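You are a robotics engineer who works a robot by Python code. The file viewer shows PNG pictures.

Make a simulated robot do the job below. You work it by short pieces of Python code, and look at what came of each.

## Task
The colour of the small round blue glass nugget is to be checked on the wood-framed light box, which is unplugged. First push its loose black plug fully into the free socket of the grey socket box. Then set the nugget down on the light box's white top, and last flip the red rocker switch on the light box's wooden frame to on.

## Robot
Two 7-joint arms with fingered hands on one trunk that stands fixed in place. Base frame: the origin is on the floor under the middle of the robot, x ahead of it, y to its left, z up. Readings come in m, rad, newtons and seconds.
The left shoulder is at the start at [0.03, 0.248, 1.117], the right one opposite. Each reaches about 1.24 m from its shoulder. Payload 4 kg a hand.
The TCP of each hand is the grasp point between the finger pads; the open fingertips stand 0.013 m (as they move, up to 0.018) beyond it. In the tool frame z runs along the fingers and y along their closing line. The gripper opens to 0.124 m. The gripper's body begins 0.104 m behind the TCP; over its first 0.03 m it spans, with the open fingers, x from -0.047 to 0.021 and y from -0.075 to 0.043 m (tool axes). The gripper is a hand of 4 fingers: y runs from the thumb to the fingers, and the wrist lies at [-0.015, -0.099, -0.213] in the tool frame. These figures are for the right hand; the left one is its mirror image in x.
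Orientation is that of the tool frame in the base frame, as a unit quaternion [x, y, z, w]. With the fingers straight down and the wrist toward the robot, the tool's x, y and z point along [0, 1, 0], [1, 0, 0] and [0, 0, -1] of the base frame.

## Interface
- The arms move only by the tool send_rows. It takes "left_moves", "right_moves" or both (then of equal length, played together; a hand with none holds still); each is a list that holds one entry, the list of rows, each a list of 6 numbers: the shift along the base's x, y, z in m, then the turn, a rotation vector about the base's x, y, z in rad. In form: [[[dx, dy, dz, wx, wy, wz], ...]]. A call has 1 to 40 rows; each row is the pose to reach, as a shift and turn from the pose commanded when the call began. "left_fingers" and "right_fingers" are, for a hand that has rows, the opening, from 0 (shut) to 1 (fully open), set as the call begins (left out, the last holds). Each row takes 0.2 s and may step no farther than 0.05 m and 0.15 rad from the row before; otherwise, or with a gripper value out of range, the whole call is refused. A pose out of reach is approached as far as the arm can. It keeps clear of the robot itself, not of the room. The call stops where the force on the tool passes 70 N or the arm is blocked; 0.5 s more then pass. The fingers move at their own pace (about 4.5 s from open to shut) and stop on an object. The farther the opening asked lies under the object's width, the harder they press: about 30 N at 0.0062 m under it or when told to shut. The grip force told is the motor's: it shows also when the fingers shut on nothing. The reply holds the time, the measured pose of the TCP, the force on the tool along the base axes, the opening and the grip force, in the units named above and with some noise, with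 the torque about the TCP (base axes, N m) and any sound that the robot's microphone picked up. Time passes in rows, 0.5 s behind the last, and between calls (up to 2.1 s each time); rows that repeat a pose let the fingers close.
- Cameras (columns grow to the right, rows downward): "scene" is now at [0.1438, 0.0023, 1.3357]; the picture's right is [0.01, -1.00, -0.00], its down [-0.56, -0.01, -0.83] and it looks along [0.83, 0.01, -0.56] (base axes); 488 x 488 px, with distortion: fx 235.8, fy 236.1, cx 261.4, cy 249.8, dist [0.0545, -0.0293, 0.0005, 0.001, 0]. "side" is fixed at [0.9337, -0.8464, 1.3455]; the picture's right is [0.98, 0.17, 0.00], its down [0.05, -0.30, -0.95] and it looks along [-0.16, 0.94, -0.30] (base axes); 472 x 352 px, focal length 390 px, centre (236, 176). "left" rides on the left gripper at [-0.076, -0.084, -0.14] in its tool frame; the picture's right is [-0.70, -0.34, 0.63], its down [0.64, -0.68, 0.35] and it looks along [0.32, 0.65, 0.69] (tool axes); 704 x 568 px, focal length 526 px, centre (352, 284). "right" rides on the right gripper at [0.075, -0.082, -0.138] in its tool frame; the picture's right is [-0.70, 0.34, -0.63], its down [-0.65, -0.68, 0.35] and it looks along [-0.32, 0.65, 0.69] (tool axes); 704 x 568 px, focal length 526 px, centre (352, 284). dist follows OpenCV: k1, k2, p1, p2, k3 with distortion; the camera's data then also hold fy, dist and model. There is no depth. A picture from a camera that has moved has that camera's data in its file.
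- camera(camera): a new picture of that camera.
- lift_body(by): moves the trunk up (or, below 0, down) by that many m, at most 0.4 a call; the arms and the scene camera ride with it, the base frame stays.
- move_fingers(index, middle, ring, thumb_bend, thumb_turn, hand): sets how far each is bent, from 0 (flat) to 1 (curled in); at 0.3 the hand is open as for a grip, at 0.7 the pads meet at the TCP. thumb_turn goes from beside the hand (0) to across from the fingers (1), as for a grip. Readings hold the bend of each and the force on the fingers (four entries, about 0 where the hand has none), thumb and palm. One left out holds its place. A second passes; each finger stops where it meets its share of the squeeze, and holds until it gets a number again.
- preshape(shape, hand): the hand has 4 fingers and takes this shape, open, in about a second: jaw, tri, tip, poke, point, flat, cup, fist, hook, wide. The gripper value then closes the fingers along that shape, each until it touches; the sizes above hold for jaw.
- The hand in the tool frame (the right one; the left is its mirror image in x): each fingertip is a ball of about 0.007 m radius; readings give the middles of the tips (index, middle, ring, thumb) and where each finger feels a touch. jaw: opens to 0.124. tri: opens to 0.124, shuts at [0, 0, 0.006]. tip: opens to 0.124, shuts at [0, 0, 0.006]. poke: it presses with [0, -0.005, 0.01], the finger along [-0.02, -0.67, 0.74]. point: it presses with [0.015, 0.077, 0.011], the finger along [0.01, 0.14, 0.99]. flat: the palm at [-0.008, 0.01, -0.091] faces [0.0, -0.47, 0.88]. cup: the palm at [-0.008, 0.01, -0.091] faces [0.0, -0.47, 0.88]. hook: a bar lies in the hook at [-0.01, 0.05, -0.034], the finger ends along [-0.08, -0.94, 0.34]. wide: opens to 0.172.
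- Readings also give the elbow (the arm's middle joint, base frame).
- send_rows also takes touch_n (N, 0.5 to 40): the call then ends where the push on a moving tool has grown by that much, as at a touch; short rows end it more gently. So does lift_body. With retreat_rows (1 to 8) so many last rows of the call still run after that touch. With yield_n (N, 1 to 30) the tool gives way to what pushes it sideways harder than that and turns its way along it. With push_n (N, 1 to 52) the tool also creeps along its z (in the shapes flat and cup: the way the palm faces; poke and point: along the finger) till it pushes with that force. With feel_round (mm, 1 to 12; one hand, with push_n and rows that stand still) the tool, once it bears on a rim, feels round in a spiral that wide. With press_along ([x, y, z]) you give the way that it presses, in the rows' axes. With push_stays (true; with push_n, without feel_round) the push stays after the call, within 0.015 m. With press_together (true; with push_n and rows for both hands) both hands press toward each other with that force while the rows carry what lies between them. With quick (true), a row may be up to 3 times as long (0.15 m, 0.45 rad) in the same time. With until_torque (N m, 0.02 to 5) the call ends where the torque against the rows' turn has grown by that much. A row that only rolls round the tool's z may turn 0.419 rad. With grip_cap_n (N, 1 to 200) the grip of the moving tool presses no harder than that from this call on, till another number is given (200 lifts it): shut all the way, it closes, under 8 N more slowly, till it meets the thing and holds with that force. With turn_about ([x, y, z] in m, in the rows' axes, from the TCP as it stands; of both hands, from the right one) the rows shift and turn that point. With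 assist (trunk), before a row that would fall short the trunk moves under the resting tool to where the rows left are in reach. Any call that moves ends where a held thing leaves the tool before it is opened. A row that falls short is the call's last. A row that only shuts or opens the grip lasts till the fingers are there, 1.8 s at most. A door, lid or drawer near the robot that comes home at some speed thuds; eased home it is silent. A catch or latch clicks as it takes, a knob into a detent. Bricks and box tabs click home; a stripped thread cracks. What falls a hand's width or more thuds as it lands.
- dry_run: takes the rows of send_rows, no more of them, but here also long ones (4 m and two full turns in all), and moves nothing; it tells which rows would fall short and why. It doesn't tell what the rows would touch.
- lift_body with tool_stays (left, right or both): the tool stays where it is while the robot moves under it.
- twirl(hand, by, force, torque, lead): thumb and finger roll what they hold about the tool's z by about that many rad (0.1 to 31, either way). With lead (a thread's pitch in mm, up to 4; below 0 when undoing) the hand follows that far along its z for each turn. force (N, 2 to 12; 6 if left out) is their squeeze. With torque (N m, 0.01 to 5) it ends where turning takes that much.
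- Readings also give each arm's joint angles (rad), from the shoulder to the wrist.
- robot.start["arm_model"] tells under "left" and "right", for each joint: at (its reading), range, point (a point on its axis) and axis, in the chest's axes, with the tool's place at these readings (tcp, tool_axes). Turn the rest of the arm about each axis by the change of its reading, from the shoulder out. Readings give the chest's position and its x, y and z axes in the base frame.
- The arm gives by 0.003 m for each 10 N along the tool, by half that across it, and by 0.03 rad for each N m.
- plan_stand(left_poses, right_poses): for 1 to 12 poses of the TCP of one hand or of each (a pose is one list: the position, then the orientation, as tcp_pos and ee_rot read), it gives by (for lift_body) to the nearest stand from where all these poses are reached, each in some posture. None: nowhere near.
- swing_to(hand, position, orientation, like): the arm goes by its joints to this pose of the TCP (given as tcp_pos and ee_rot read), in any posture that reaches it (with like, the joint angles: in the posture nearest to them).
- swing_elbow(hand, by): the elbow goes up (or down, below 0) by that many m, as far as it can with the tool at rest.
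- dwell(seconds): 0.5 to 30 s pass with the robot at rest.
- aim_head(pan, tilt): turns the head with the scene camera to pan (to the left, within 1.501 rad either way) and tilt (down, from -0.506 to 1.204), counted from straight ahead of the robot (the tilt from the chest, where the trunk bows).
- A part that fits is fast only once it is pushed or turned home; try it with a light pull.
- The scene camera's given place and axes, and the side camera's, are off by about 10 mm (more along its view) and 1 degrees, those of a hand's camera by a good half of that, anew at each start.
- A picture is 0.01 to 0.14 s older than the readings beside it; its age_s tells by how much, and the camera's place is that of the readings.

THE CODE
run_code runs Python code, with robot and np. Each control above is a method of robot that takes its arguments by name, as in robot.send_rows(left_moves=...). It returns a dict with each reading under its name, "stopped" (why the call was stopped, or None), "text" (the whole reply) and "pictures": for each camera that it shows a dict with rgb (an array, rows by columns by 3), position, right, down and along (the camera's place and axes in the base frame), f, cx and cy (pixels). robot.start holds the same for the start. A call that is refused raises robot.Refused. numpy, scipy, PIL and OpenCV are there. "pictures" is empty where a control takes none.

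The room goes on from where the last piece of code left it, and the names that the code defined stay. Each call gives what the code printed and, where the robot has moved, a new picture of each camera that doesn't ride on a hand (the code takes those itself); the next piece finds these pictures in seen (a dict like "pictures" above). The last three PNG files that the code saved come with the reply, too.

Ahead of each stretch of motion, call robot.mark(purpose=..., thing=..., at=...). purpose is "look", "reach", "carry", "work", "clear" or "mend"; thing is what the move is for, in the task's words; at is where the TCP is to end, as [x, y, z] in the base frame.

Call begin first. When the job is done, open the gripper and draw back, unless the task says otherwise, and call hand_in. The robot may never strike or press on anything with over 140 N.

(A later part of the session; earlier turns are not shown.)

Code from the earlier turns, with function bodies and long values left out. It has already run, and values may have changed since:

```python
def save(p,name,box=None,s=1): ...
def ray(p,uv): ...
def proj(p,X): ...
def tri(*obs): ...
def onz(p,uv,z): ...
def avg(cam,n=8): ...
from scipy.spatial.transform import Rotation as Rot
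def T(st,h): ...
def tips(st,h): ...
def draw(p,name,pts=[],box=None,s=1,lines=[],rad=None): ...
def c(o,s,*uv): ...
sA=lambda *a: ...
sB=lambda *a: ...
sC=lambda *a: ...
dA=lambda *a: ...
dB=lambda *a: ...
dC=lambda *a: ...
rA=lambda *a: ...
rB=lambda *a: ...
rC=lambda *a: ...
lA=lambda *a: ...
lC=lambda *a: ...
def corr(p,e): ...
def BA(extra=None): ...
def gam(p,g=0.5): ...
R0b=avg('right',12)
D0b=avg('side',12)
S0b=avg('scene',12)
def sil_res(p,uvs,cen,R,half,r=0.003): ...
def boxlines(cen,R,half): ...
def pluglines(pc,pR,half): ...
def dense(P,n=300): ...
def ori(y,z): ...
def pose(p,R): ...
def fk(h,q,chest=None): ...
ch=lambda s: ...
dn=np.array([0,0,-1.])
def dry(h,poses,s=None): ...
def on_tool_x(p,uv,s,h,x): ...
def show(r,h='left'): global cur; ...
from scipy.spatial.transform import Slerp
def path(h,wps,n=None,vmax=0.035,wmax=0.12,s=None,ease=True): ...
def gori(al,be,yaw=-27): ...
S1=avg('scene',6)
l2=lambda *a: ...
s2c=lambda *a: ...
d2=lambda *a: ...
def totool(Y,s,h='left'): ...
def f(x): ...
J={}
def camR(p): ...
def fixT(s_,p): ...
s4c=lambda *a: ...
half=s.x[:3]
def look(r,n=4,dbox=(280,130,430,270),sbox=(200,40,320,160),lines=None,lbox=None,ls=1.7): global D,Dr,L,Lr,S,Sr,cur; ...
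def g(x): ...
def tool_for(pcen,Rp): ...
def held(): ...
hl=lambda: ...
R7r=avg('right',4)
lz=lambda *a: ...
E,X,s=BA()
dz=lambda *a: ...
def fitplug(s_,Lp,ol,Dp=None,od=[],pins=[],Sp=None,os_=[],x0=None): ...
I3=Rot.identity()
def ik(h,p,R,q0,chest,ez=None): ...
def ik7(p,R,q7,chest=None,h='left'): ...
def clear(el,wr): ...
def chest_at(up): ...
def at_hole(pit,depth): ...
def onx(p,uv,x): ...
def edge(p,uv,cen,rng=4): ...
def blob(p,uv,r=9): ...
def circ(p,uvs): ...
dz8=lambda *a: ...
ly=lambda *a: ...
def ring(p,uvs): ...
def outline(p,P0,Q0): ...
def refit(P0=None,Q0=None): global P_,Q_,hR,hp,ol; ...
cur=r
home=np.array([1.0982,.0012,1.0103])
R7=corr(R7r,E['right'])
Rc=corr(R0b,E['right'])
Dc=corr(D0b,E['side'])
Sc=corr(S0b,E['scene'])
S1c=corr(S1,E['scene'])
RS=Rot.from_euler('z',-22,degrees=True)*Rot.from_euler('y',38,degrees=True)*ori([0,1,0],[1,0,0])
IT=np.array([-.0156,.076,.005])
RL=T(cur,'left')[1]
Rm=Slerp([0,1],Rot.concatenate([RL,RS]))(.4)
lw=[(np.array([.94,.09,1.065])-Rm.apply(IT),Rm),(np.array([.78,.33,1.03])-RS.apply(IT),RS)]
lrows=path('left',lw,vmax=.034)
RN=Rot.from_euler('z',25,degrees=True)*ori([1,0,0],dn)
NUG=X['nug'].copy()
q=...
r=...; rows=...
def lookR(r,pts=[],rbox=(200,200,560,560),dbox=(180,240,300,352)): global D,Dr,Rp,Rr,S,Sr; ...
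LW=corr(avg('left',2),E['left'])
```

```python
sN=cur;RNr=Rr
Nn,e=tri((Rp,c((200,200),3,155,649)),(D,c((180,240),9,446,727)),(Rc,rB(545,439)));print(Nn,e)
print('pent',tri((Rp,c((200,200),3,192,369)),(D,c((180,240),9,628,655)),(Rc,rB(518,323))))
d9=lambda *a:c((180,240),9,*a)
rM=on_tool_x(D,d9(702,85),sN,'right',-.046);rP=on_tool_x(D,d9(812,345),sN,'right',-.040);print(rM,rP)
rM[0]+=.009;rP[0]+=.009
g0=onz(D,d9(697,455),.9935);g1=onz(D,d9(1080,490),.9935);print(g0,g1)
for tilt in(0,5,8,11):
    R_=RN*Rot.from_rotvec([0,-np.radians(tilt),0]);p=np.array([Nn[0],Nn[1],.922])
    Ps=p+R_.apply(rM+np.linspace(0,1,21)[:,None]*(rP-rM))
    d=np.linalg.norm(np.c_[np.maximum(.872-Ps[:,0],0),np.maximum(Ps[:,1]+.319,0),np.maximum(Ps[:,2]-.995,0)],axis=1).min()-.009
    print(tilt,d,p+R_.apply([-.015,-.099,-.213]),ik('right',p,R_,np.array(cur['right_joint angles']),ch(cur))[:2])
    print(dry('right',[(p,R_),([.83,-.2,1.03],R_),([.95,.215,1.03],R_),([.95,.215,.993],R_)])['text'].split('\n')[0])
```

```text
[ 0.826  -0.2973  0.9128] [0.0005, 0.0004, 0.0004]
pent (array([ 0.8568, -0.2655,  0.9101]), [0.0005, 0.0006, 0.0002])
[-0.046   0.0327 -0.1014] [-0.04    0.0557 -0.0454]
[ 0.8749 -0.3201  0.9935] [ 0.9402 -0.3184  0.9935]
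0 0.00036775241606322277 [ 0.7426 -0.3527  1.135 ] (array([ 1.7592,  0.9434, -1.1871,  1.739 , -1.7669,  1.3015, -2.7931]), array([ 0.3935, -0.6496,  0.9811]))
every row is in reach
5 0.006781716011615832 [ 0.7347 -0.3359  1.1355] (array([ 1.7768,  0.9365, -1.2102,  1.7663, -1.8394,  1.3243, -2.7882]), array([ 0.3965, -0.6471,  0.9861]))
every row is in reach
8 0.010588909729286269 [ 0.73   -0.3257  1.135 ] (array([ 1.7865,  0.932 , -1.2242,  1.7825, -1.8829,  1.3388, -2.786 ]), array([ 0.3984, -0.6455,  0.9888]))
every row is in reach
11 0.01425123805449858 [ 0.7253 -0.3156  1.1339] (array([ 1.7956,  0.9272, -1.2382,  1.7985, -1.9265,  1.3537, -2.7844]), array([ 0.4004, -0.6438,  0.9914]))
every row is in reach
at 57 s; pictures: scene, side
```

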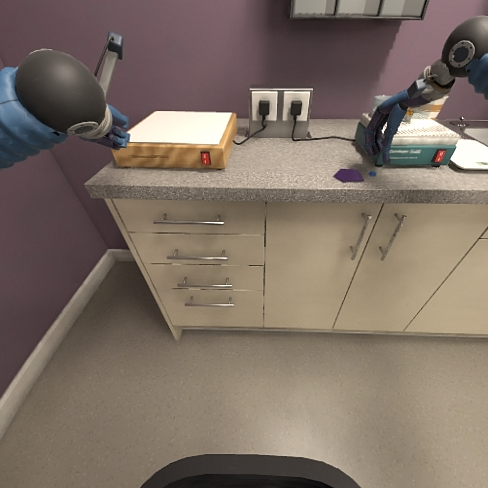

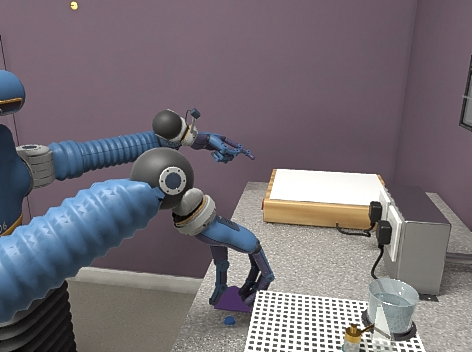

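```python
RN2=Rot.from_euler('z',28,degrees=True)*ori([1,0,0],dn)*Rot.from_rotvec([np.radians(3),-np.radians(6),0])
pg=np.array([Nn[0],Nn[1],.915])-RN2.apply([-.0003,0,.0055]);pg[2]=.9205;print(pg)
rows=path('right',[(pg+[0,0,.018],RN2),(pg+[0,0,.005],RN2)],n=9)
last=np.array(rows[-1])
rows+=[list(map(float,last+[0,0,-.001*i,0,0,0])) for i in range(1,6)]
r=robot.send_rows(right_moves=[rows],touch_n=2.5);show(r,'right')
lookR(r,[Nn])
```

```text
[ 0.8258 -0.2964  0.9205]
t 60.0 stopped stopped in row 13 (right hand): the force on the tool changed by as much as was asked; the commanded pose now lies on the row's line, as far along as the tool got
  right_tcp_pos: [0.824, -0.2943, 0.9258]
  right_ee_rot: [0.512, 0.857, -0.049, 0.03]
  right_wrist_force: [0.0, 0.1, 1.0]
  right_moment: [0.02, -0.02, -0.03]
  right_grip_width: 0.0345
  right_gripper_force: 0.1
  right_shape: jaw
  right_bend: [0.59, 0.59, 0.59, 0.59, 1.0]
  right_finger forces: [1.6, 0.0, 0.0, 0.0, 0.0, 0.1]
  right_fingertips: [[0.0074, 0.0245, 0.0052], [-0.0088, 0.0233, 0.0057], [-0.025, 0.0249, 0.0], [0.0003, -0.0251, 0.0066]]
  right_touch: [[0.012, 0.0229, 0.0131], -, -, -]
  right_joint angles: [1.789, 0.915, -1.213, 1.738, -1.803, 1.365, -2.857]
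  right_elbow: [0.4034, -0.6386, 0.992]
  right joints allow a turn about the tool's z of: [6.109, 0.0]
  trunk travel left (down, up): [-0.158, 0.32]
  chest position: [0.0273, 0.0004, 0.9936]
  chest axes: [[0.9689, 0.0, -0.2475], [0.0, 1.0, 0.0001], [0.2475, -0.0001, 0.9689]]
  stopped in row 13 (right hand): the force on the tool changed by as much as was asked; the commanded pose now lies on the row's line, as far along as the tool got
[[ 0.8421 -0.2769  0.9186]
 [ 0.8487 -0.2917  0.9198]
 [ 0.8578 -0.3044  0.927 ]
 [ 0.8018 -0.3066  0.9206]]
at 60 s; pictures: scene, side, a.png, b.png
```

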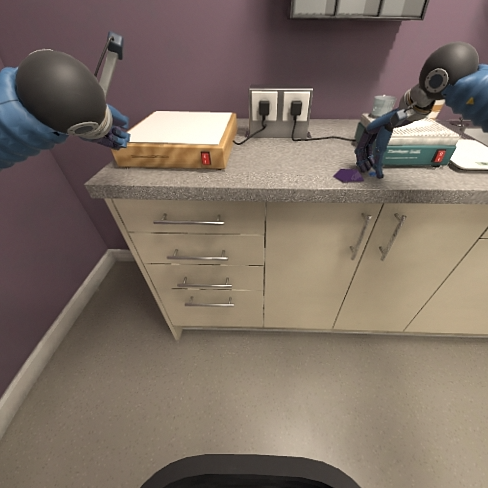

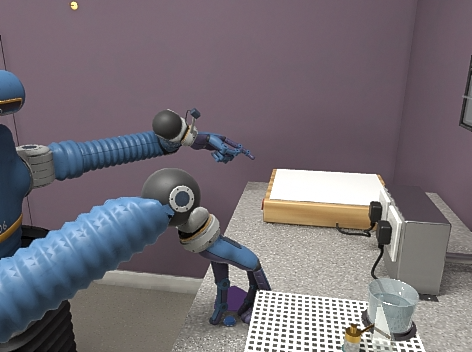

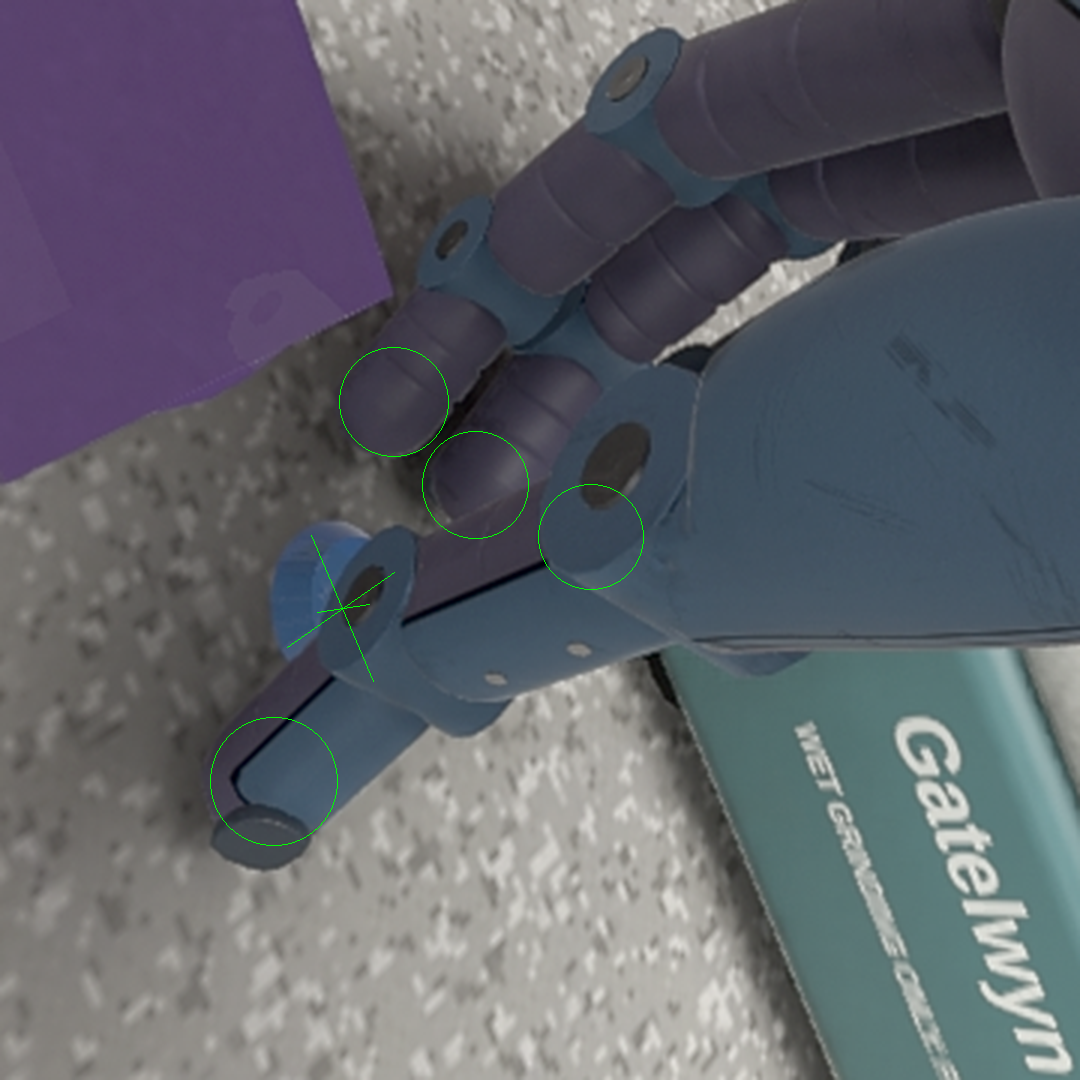

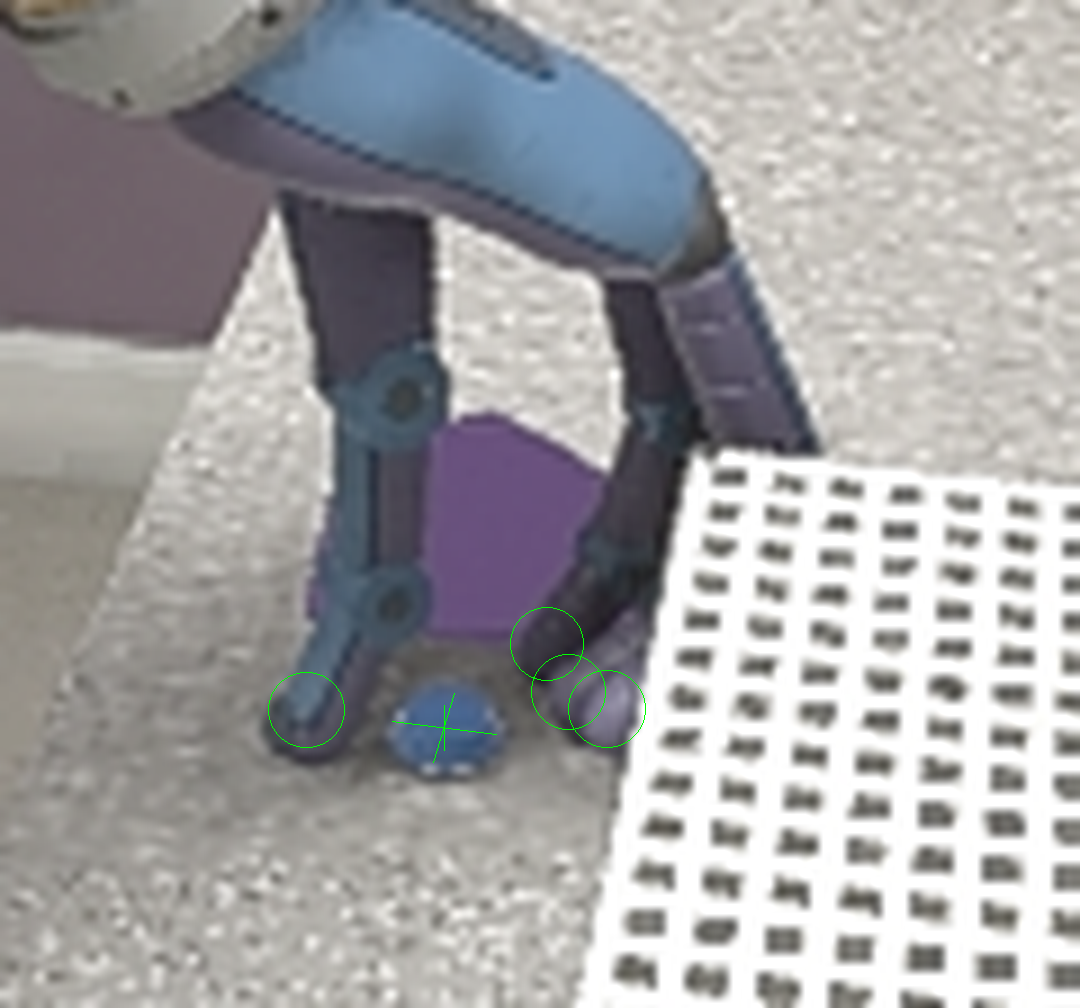

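```python
rows=[[.0006,-.0011,.0003,0,0,0]]+[[.001,-.0019,.0003,0,0,0]]*7
r=robot.send_rows(right_moves=[rows],right_fingers=0,grip_cap_n=7);show(r,'right')
lookR(r,[Nn])
```

```text
t 61.8 stopped None
  right_tcp_pos: [0.8257, -0.2969, 0.9243]
  right_ee_rot: [0.513, 0.856, -0.05, 0.029]
  right_wrist_force: [0.5, -0.5, 0.5]
  right_mean force: [-0.08, -0.13, 0.61]
  right_moment: [0.01, 0.0, 0.04]
  right_grip_width: 0.0109
  right_gripper_force: 6.6
  right_shape: jaw
  right_bend: [0.67, 0.67, 0.7, 0.66, 1.0]
  right_finger forces: [3.6, 2.6, 0.1, 0.0, 5.1, 0.1]
  right_fingertips: [[0.0081, 0.0121, 0.0051], [-0.0094, 0.012, 0.0047], [-0.0247, 0.0073, -0.0005], [-0.0005, -0.0134, 0.0073]]
  right_touch: [[0.005, 0.0077, 0.0069], [-0.0054, 0.0095, 0.0119], -, [0.0003, -0.0066, 0.0075]]
  right_joint angles: [1.789, 0.915, -1.213, 1.735, -1.803, 1.365, -2.862]
  right_elbow: [0.4034, -0.6386, 0.992]
  right joints allow a turn about the tool's z of: [6.109, 0.0]
  trunk travel left (down, up): [-0.158, 0.32]
  chest position: [0.0274, 0.0004, 0.9936]
  chest axes: [[0.9689, 0.0, -0.2476], [0.0, 1.0, 0.0001], [0.2476, -0.0001, 0.9689]]
[[ 0.8325 -0.2847  0.9177]
 [ 0.8407 -0.3001  0.9199]
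 [ 0.8438 -0.3151  0.9269]
 [ 0.8141 -0.3045  0.9178]]
at 62 s; pictures: scene, side, a.png, b.png
```

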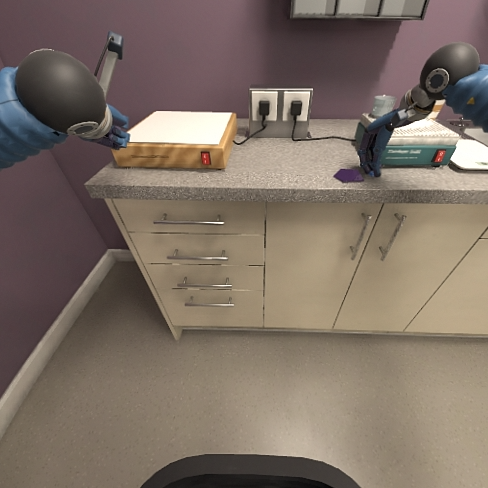

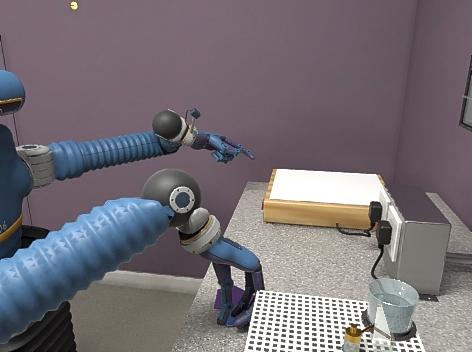

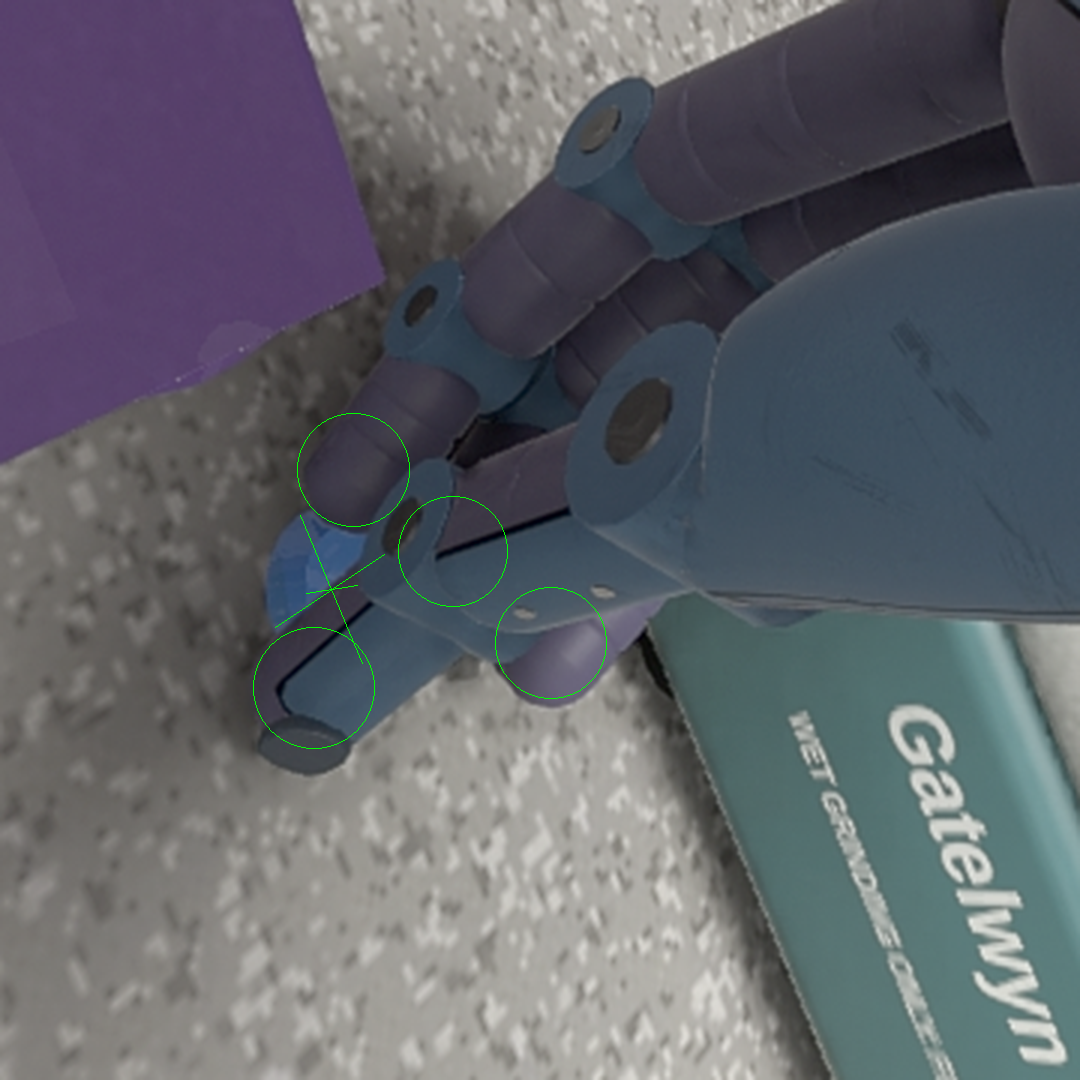

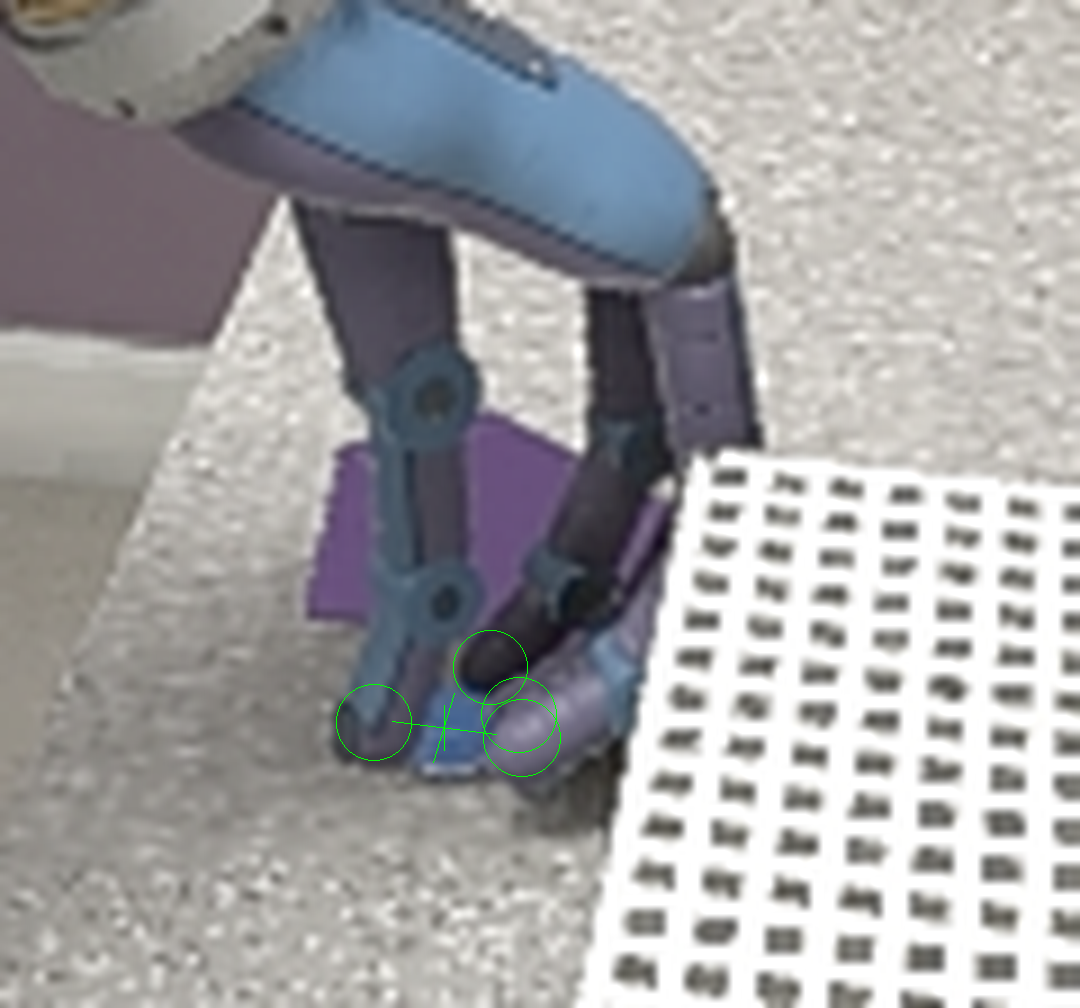

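```python
PL=np.array([.955,.22,.9955])
robot.mark(purpose='carry',thing='small round blue glass nugget',at=PL.tolist())
r=robot.send_rows(right_moves=[[[0,0,.002,0,0,0],[0,0,.006,0,0,0],[0,.001,.012,0,0,0],[0,.002,.018,0,0,0]]]);show(r,'right')
if r['stopped'] is None and r['right_grip_width']>.009 and r['right_finger forces'][4]>3:
    rows=path('right',[([.85,-.2,1.0],RN2),([.915,.06,1.04],RN2),(PL+[0,0,.014],RN2)],vmax=.03);print(len(rows))
    r=robot.send_rows(right_moves=[rows]);show(r,'right')
    lookR(r,[],dbox=(250,110,370,222))
else: lookR(r,[Nn])
```

```text
t 63.1 stopped None
  right_tcp_pos: [0.8252, -0.2955, 0.9421]
  right_ee_rot: [0.513, 0.856, -0.05, 0.029]
  right_wrist_force: [-0.3, 0.0, 0.2]
  right_moment: [-0.02, 0.02, 0.02]
  right_grip_width: 0.0103
  right_gripper_force: 6.7
  right_shape: jaw
  right_bend: [0.67, 0.67, 0.7, 0.66, 1.0]
  right_finger forces: [4.0, 3.1, 0.0, 0.0, 4.8, 0.1]
  right_fingertips: [[0.0076, 0.0103, 0.0054], [-0.0094, 0.012, 0.0047], [-0.0247, 0.0073, -0.0005], [-0.0005, -0.0134, 0.0073]]
  right_touch: [[0.0055, 0.0079, 0.0081], [-0.0051, 0.0089, 0.0119], -, [0.0001, -0.0065, 0.008]]
  right_joint angles: [1.808, 0.904, -1.204, 1.723, -1.791, 1.389, -2.864]
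  right_elbow: [0.4076, -0.6355, 0.9969]
  right joints allow a turn about the tool's z of: [6.109, 0.0]
  trunk travel left (down, up): [-0.158, 0.32]
  chest position: [0.0275, 0.0005, 0.9936]
  chest axes: [[0.9688, 0.0, -0.2477], [0.0, 1.0, 0.0], [0.2477, 0.0, 0.9688]]
25
t 69.2 stopped None
  right_tcp_pos: [0.9543, 0.22, 1.0097]
  right_ee_rot: [0.513, 0.856, -0.049, 0.032]
  right_wrist_force: [-0.1, -0.2, 0.4]
  right_moment: [0.0, 0.0, 0.03]
  right_grip_width: 0.0114
  right_gripper_force: 6.8
  right_shape: jaw
  right_bend: [0.67, 0.67, 0.7, 0.66, 1.0]
  right_finger forces: [3.1, 4.0, 0.0, 0.1, 5.6, 0.0]
  right_fingertips: [[0.0076, 0.0103, 0.0054], [-0.0094, 0.012, 0.0047], [-0.0247, 0.0073, -0.0005], [-0.0005, -0.0134, 0.0073]]
  right_touch: [[0.0047, 0.0075, 0.0077], [-0.0047, 0.0092, 0.0127], -, [-0.0003, -0.0074, 0.0085]]
  right_joint angles: [2.073, -0.077, -1.478, 0.824, -1.765, 1.285, -2.728]
  right_elbow: [0.559, -0.1729, 1.1209]
  right joints allow a turn about the tool's z of: [1.047, -0.175]
  trunk travel left (down, up): [-0.158, 0.32]
  chest position: [0.0274, 0.0031, 0.9959]
  chest axes: [[0.9689, -0.0009, -0.2476], [0.0, 1.0, -0.0036], [0.2476, 0.0035, 0.9689]]
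[[0.9598 0.2309 1.003 ]
 [0.9693 0.2168 1.0054]
 [0.9724 0.2018 1.0124]
 [0.9428 0.2124 1.0032]]
at 69 s; pictures: scene, side, a.png, b.png
```

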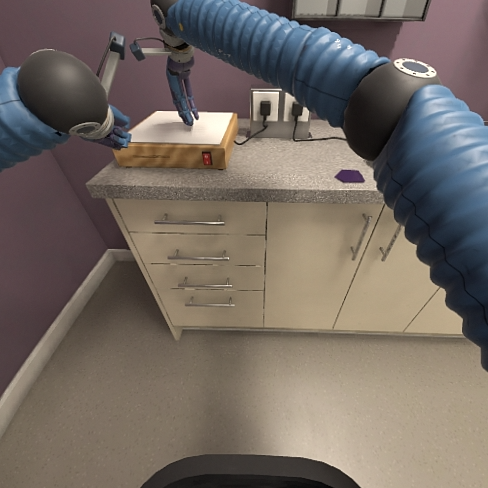

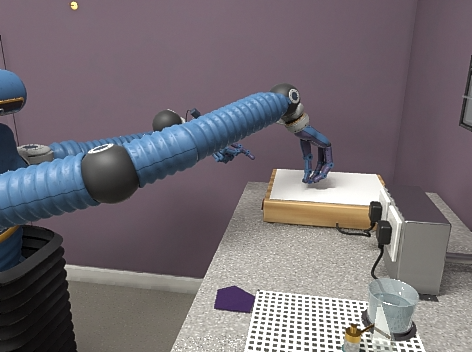

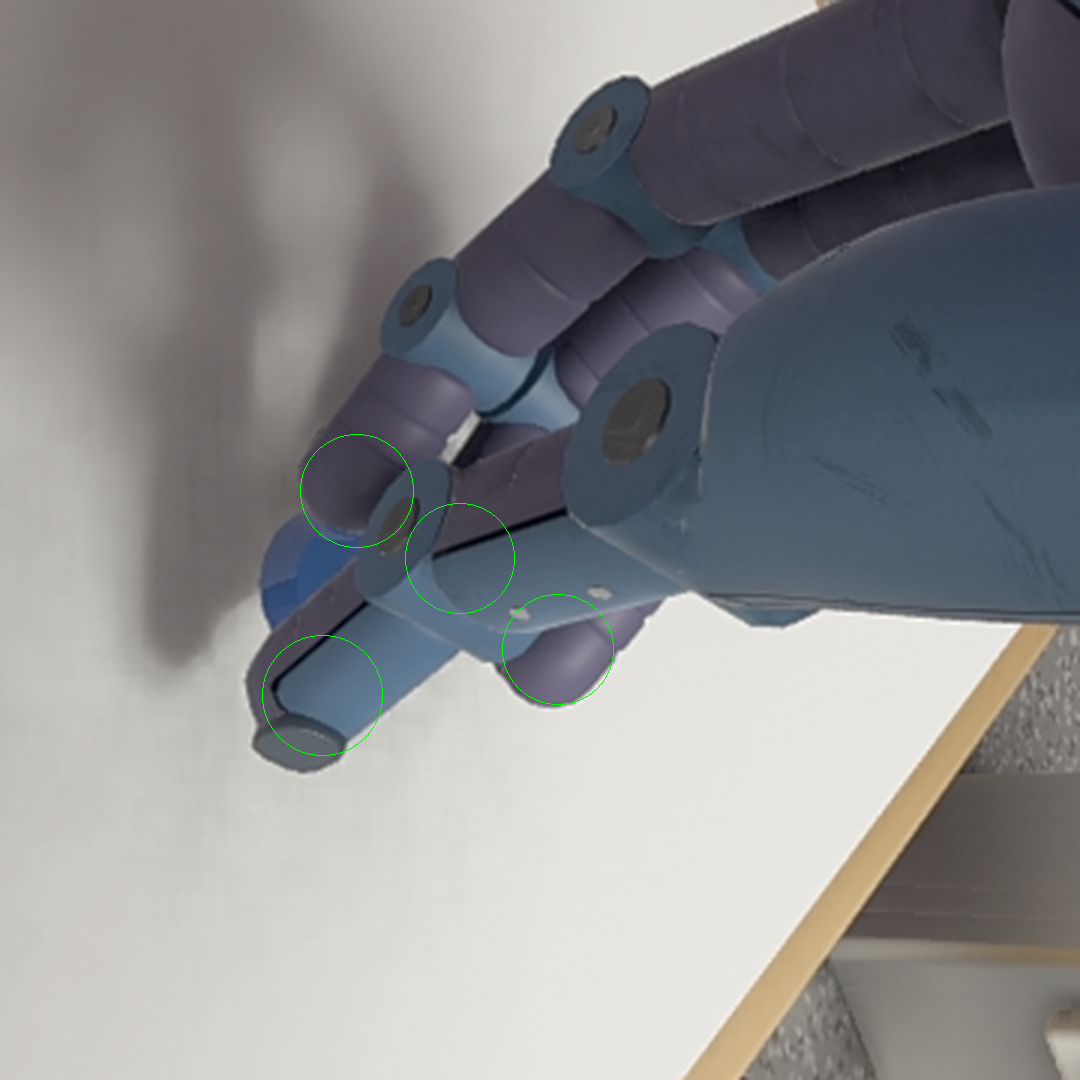

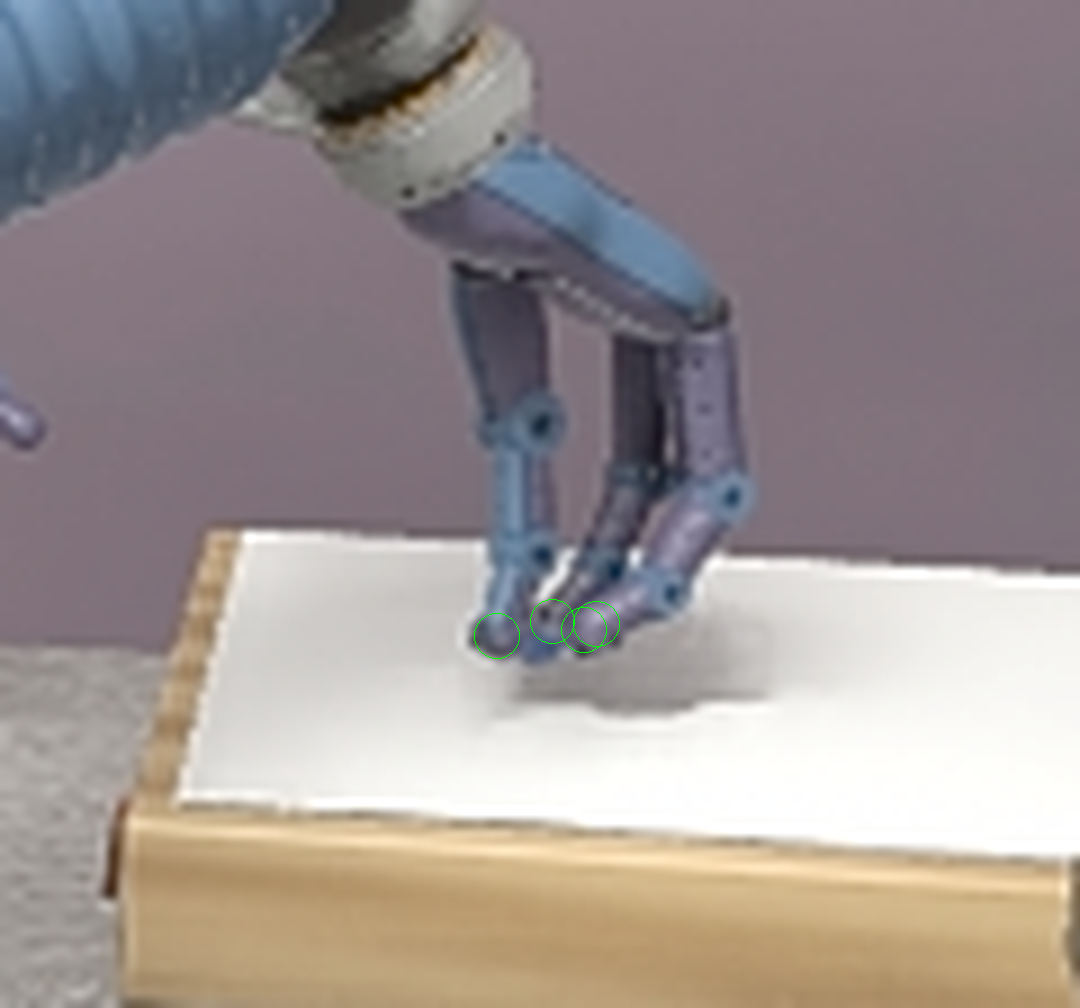

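```python
rows=[[0,0,-z,0,0,0] for z in(.002,.005,.008,.0105,.012,.013,.014,.015,.016,.017,.018,.019)]
r=robot.send_rows(right_moves=[rows],touch_n=2);show(r,'right')
lookR(r,[],dbox=(250,110,370,222))
```

```text
t 71.9 stopped stopped in row 11 (right hand): the force on the tool changed by as much as was asked; the commanded pose now lies on the row's line, as far along as the tool got
  right_tcp_pos: [0.9549, 0.22, 0.9957]
  right_ee_rot: [0.513, 0.856, -0.049, 0.032]
  right_wrist_force: [-0.3, -0.2, 0.1]
  right_moment: [0.02, 0.0, -0.01]
  right_grip_width: 0.0115
  right_gripper_force: 6.8
  right_shape: jaw
  right_bend: [0.67, 0.67, 0.7, 0.66, 1.0]
  right_finger forces: [3.7, 4.0, 0.0, 0.0, 5.7, 0.0]
  right_fingertips: [[0.0076, 0.0103, 0.0054], [-0.0094, 0.012, 0.0047], [-0.0247, 0.0073, -0.0005], [-0.0005, -0.0134, 0.0073]]
  right_touch: [[0.0051, 0.0076, 0.0082], [-0.0045, 0.0093, 0.0129], -, [0.0002, -0.0082, 0.0073]]
  right_joint angles: [2.059, -0.07, -1.487, 0.841, -1.773, 1.274, -2.714]
  right_elbow: [0.5579, -0.1766, 1.1152]
  right joints allow a turn about the tool's z of: [1.047, -0.175]
  trunk travel left (down, up): [-0.158, 0.319]
  chest position: [0.0273, 0.0031, 0.9959]
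  chest axes: [[0.9689, -0.0009, -0.2474], [0.0, 1.0, -0.0037], [0.2474, 0.0035, 0.9689]]
  stopped in row 11 (right hand): the force on the tool changed by as much as was asked; the commanded pose now lies on the row's line, as far along as the tool got
[[0.9604 0.2309 0.989 ]
 [0.9699 0.2168 0.9914]
 [0.973  0.2018 0.9984]
 [0.9434 0.2124 0.9892]]
at 72 s; pictures: scene, side, a.png, b.png
```

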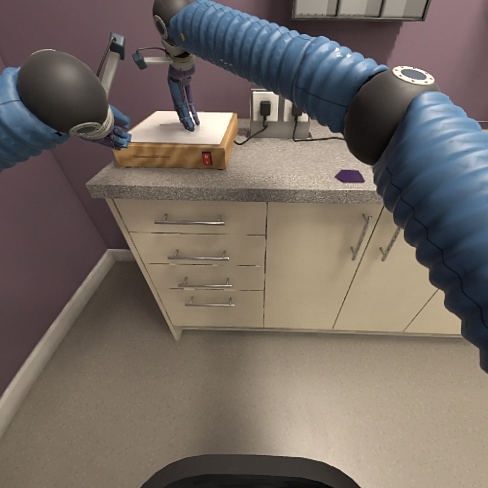

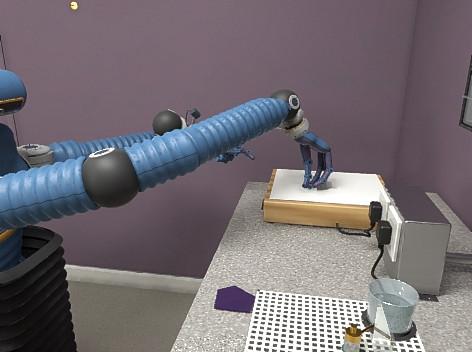

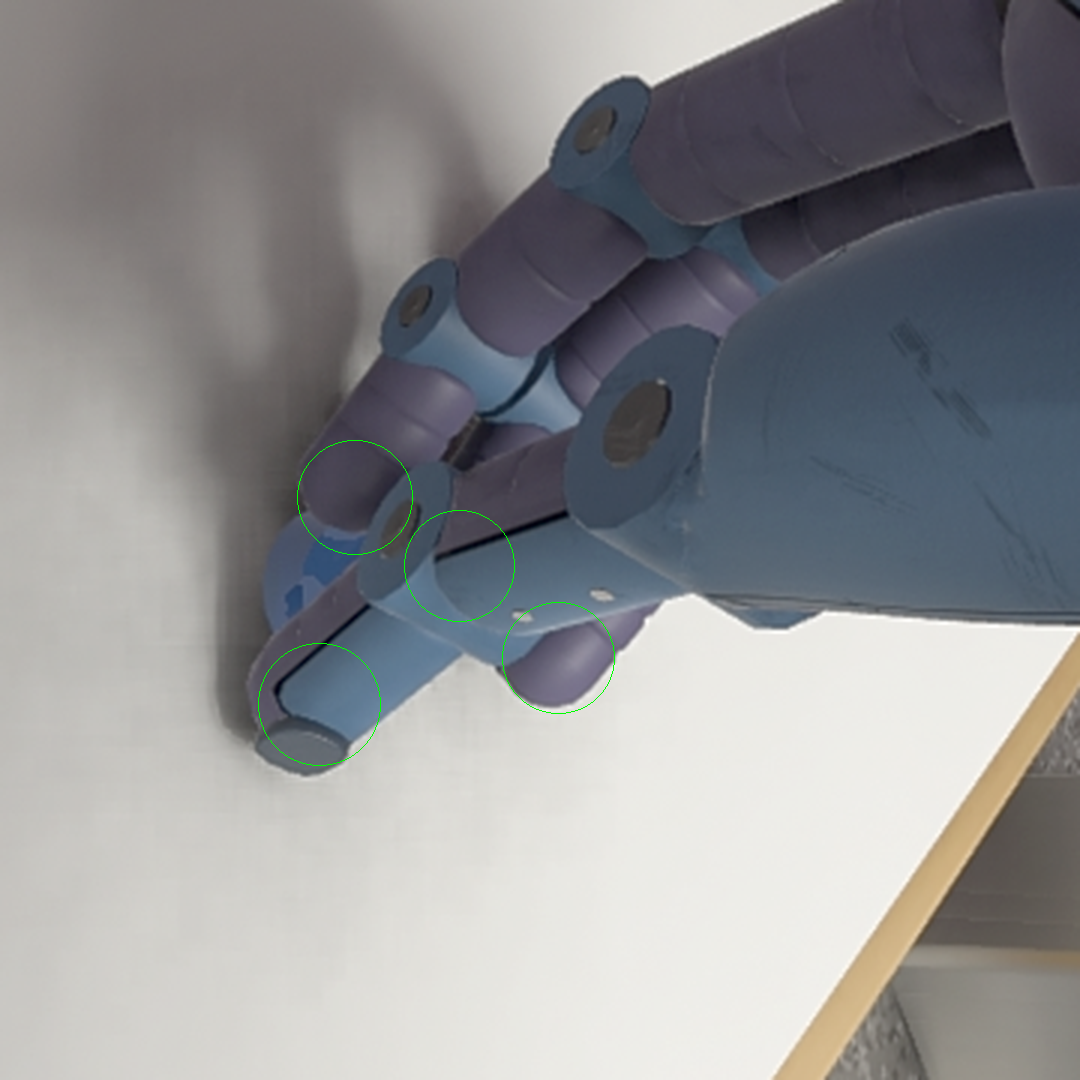

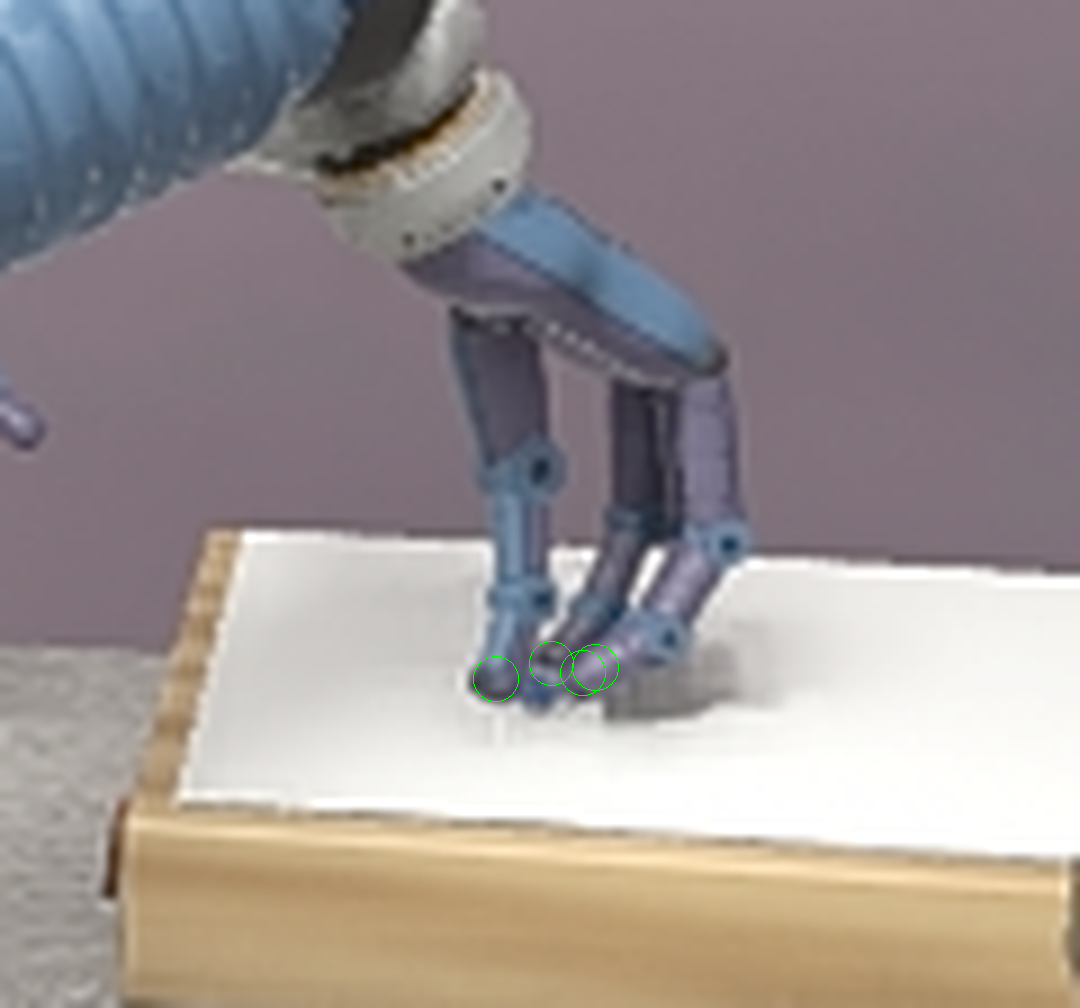

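```python
RB=np.array([.74,-.2,1.12]);RBo=Rot.from_euler('z',15,degrees=True)*ori([1,0,0],dn)
robot.mark(purpose='clear',thing='small round blue glass nugget',at=RB.tolist())
r=robot.send_rows(right_moves=[[[0,0,0,0,0,0]]],right_fingers=0.28);show(r,'right')
if r['right_grip_width']>.026 and max(r['right_finger forces'])<2.5:
    p0=np.array(r['right_tcp_pos'])
    rows=path('right',[(p0+[-.001,-.001,.035],RN2),([.88,.08,1.085],RN2),(RB,RBo)],vmax=.034);print(len(rows))
    q=robot.dry_run(right_moves=[rows])['text'];print(q)
    if q.startswith('every'):
        r=robot.send_rows(right_moves=[rows],right_fingers=1,grip_cap_n=200);show(r,'right')
D=corr(avg('side',8),E['side']);S=corr(avg('scene',8),E['scene']);Doff,Soff=D,S
save(D,'a.png',(245,160,405,250),7);save(S,'b.png',(100,80,320,180),5);save(D,'c.png',(255,192,280,226),28)
```

```text
t 73.3 stopped None
  right_tcp_pos: [0.9547, 0.22, 0.9957]
  right_ee_rot: [0.513, 0.856, -0.049, 0.032]
  right_wrist_force: [0.1, 0.3, 0.7]
  right_mean force: [-0.07, 0.03, 0.6]
  right_moment: [0.04, 0.0, -0.03]
  right_grip_width: 0.0369
  right_gripper_force: 0.0
  right_shape: jaw
  right_bend: [0.58, 0.59, 0.59, 0.58, 1.0]
  right_finger forces: [0.5, 0.0, 0.0, 0.1, 0.0, 0.1]
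  right_fingertips: [[0.0083, 0.0255, 0.0052], [-0.0084, 0.0247, 0.0052], [-0.0252, 0.0254, 0.0002], [0.0003, -0.025, 0.0062]]
  right_touch: [[0.0117, 0.0255, 0.0129], -, -, -]
  right_joint angles: [2.059, -0.07, -1.487, 0.843, -1.773, 1.272, -2.712]
  right_elbow: [0.5567, -0.1757, 1.1147]
  right joints allow a turn about the tool's z of: [1.047, -0.175]
  trunk travel left (down, up): [-0.158, 0.319]
  chest position: [0.0273, 0.0031, 0.996]
  chest axes: [[0.9689, -0.0009, -0.2474], [0.0, 1.0, -0.0036], [0.2474, 0.0035, 0.9689]]
21
every row is in reach
right fingertips at the last pose, as now bent (base frame): [[0.764, -0.185, 1.114], [0.766, -0.202, 1.114], [0.771, -0.217, 1.119], [0.716, -0.206, 1.112]]
t 78.4 stopped None
  right_tcp_pos: [0.7397, -0.1997, 1.1209]
  right_ee_rot: [0.607, 0.794, -0.003, 0.001]
  right_wrist_force: [0.6, -0.6, 0.4]
  right_moment: [0.03, 0.01, 0.01]
  right_grip_width: 0.1162
  right_gripper_force: 0.0
  right_shape: jaw
  right_bend: [0.3, 0.3, 0.3, 0.19, 0.98]
  right_finger forces: [0.1, 0.0, 0.0, 0.0, 0.0, 0.1]
  right_fingertips: [[0.0081, 0.0692, 0.0058], [-0.0088, 0.068, 0.0054], [-0.0257, 0.0689, 0.0014], [-0.0005, -0.0689, 0.0015]]
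  right_joint angles: [2.189, 0.829, -1.346, 1.798, -1.641, 1.517, -2.412]
  right_elbow: [0.4106, -0.6067, 1.1357]
  right joints allow a turn about the tool's z of: [2.618, -0.524]
  trunk travel left (down, up): [-0.158, 0.319]
  chest position: [0.0253, 0.0006, 0.995]
  chest axes: [[0.969, -0.0001, -0.247], [0.0001, 1.0, -0.0003], [0.247, 0.0003, 0.969]]
at 87 s; pictures: scene, side, a.png, b.png, c.png
```

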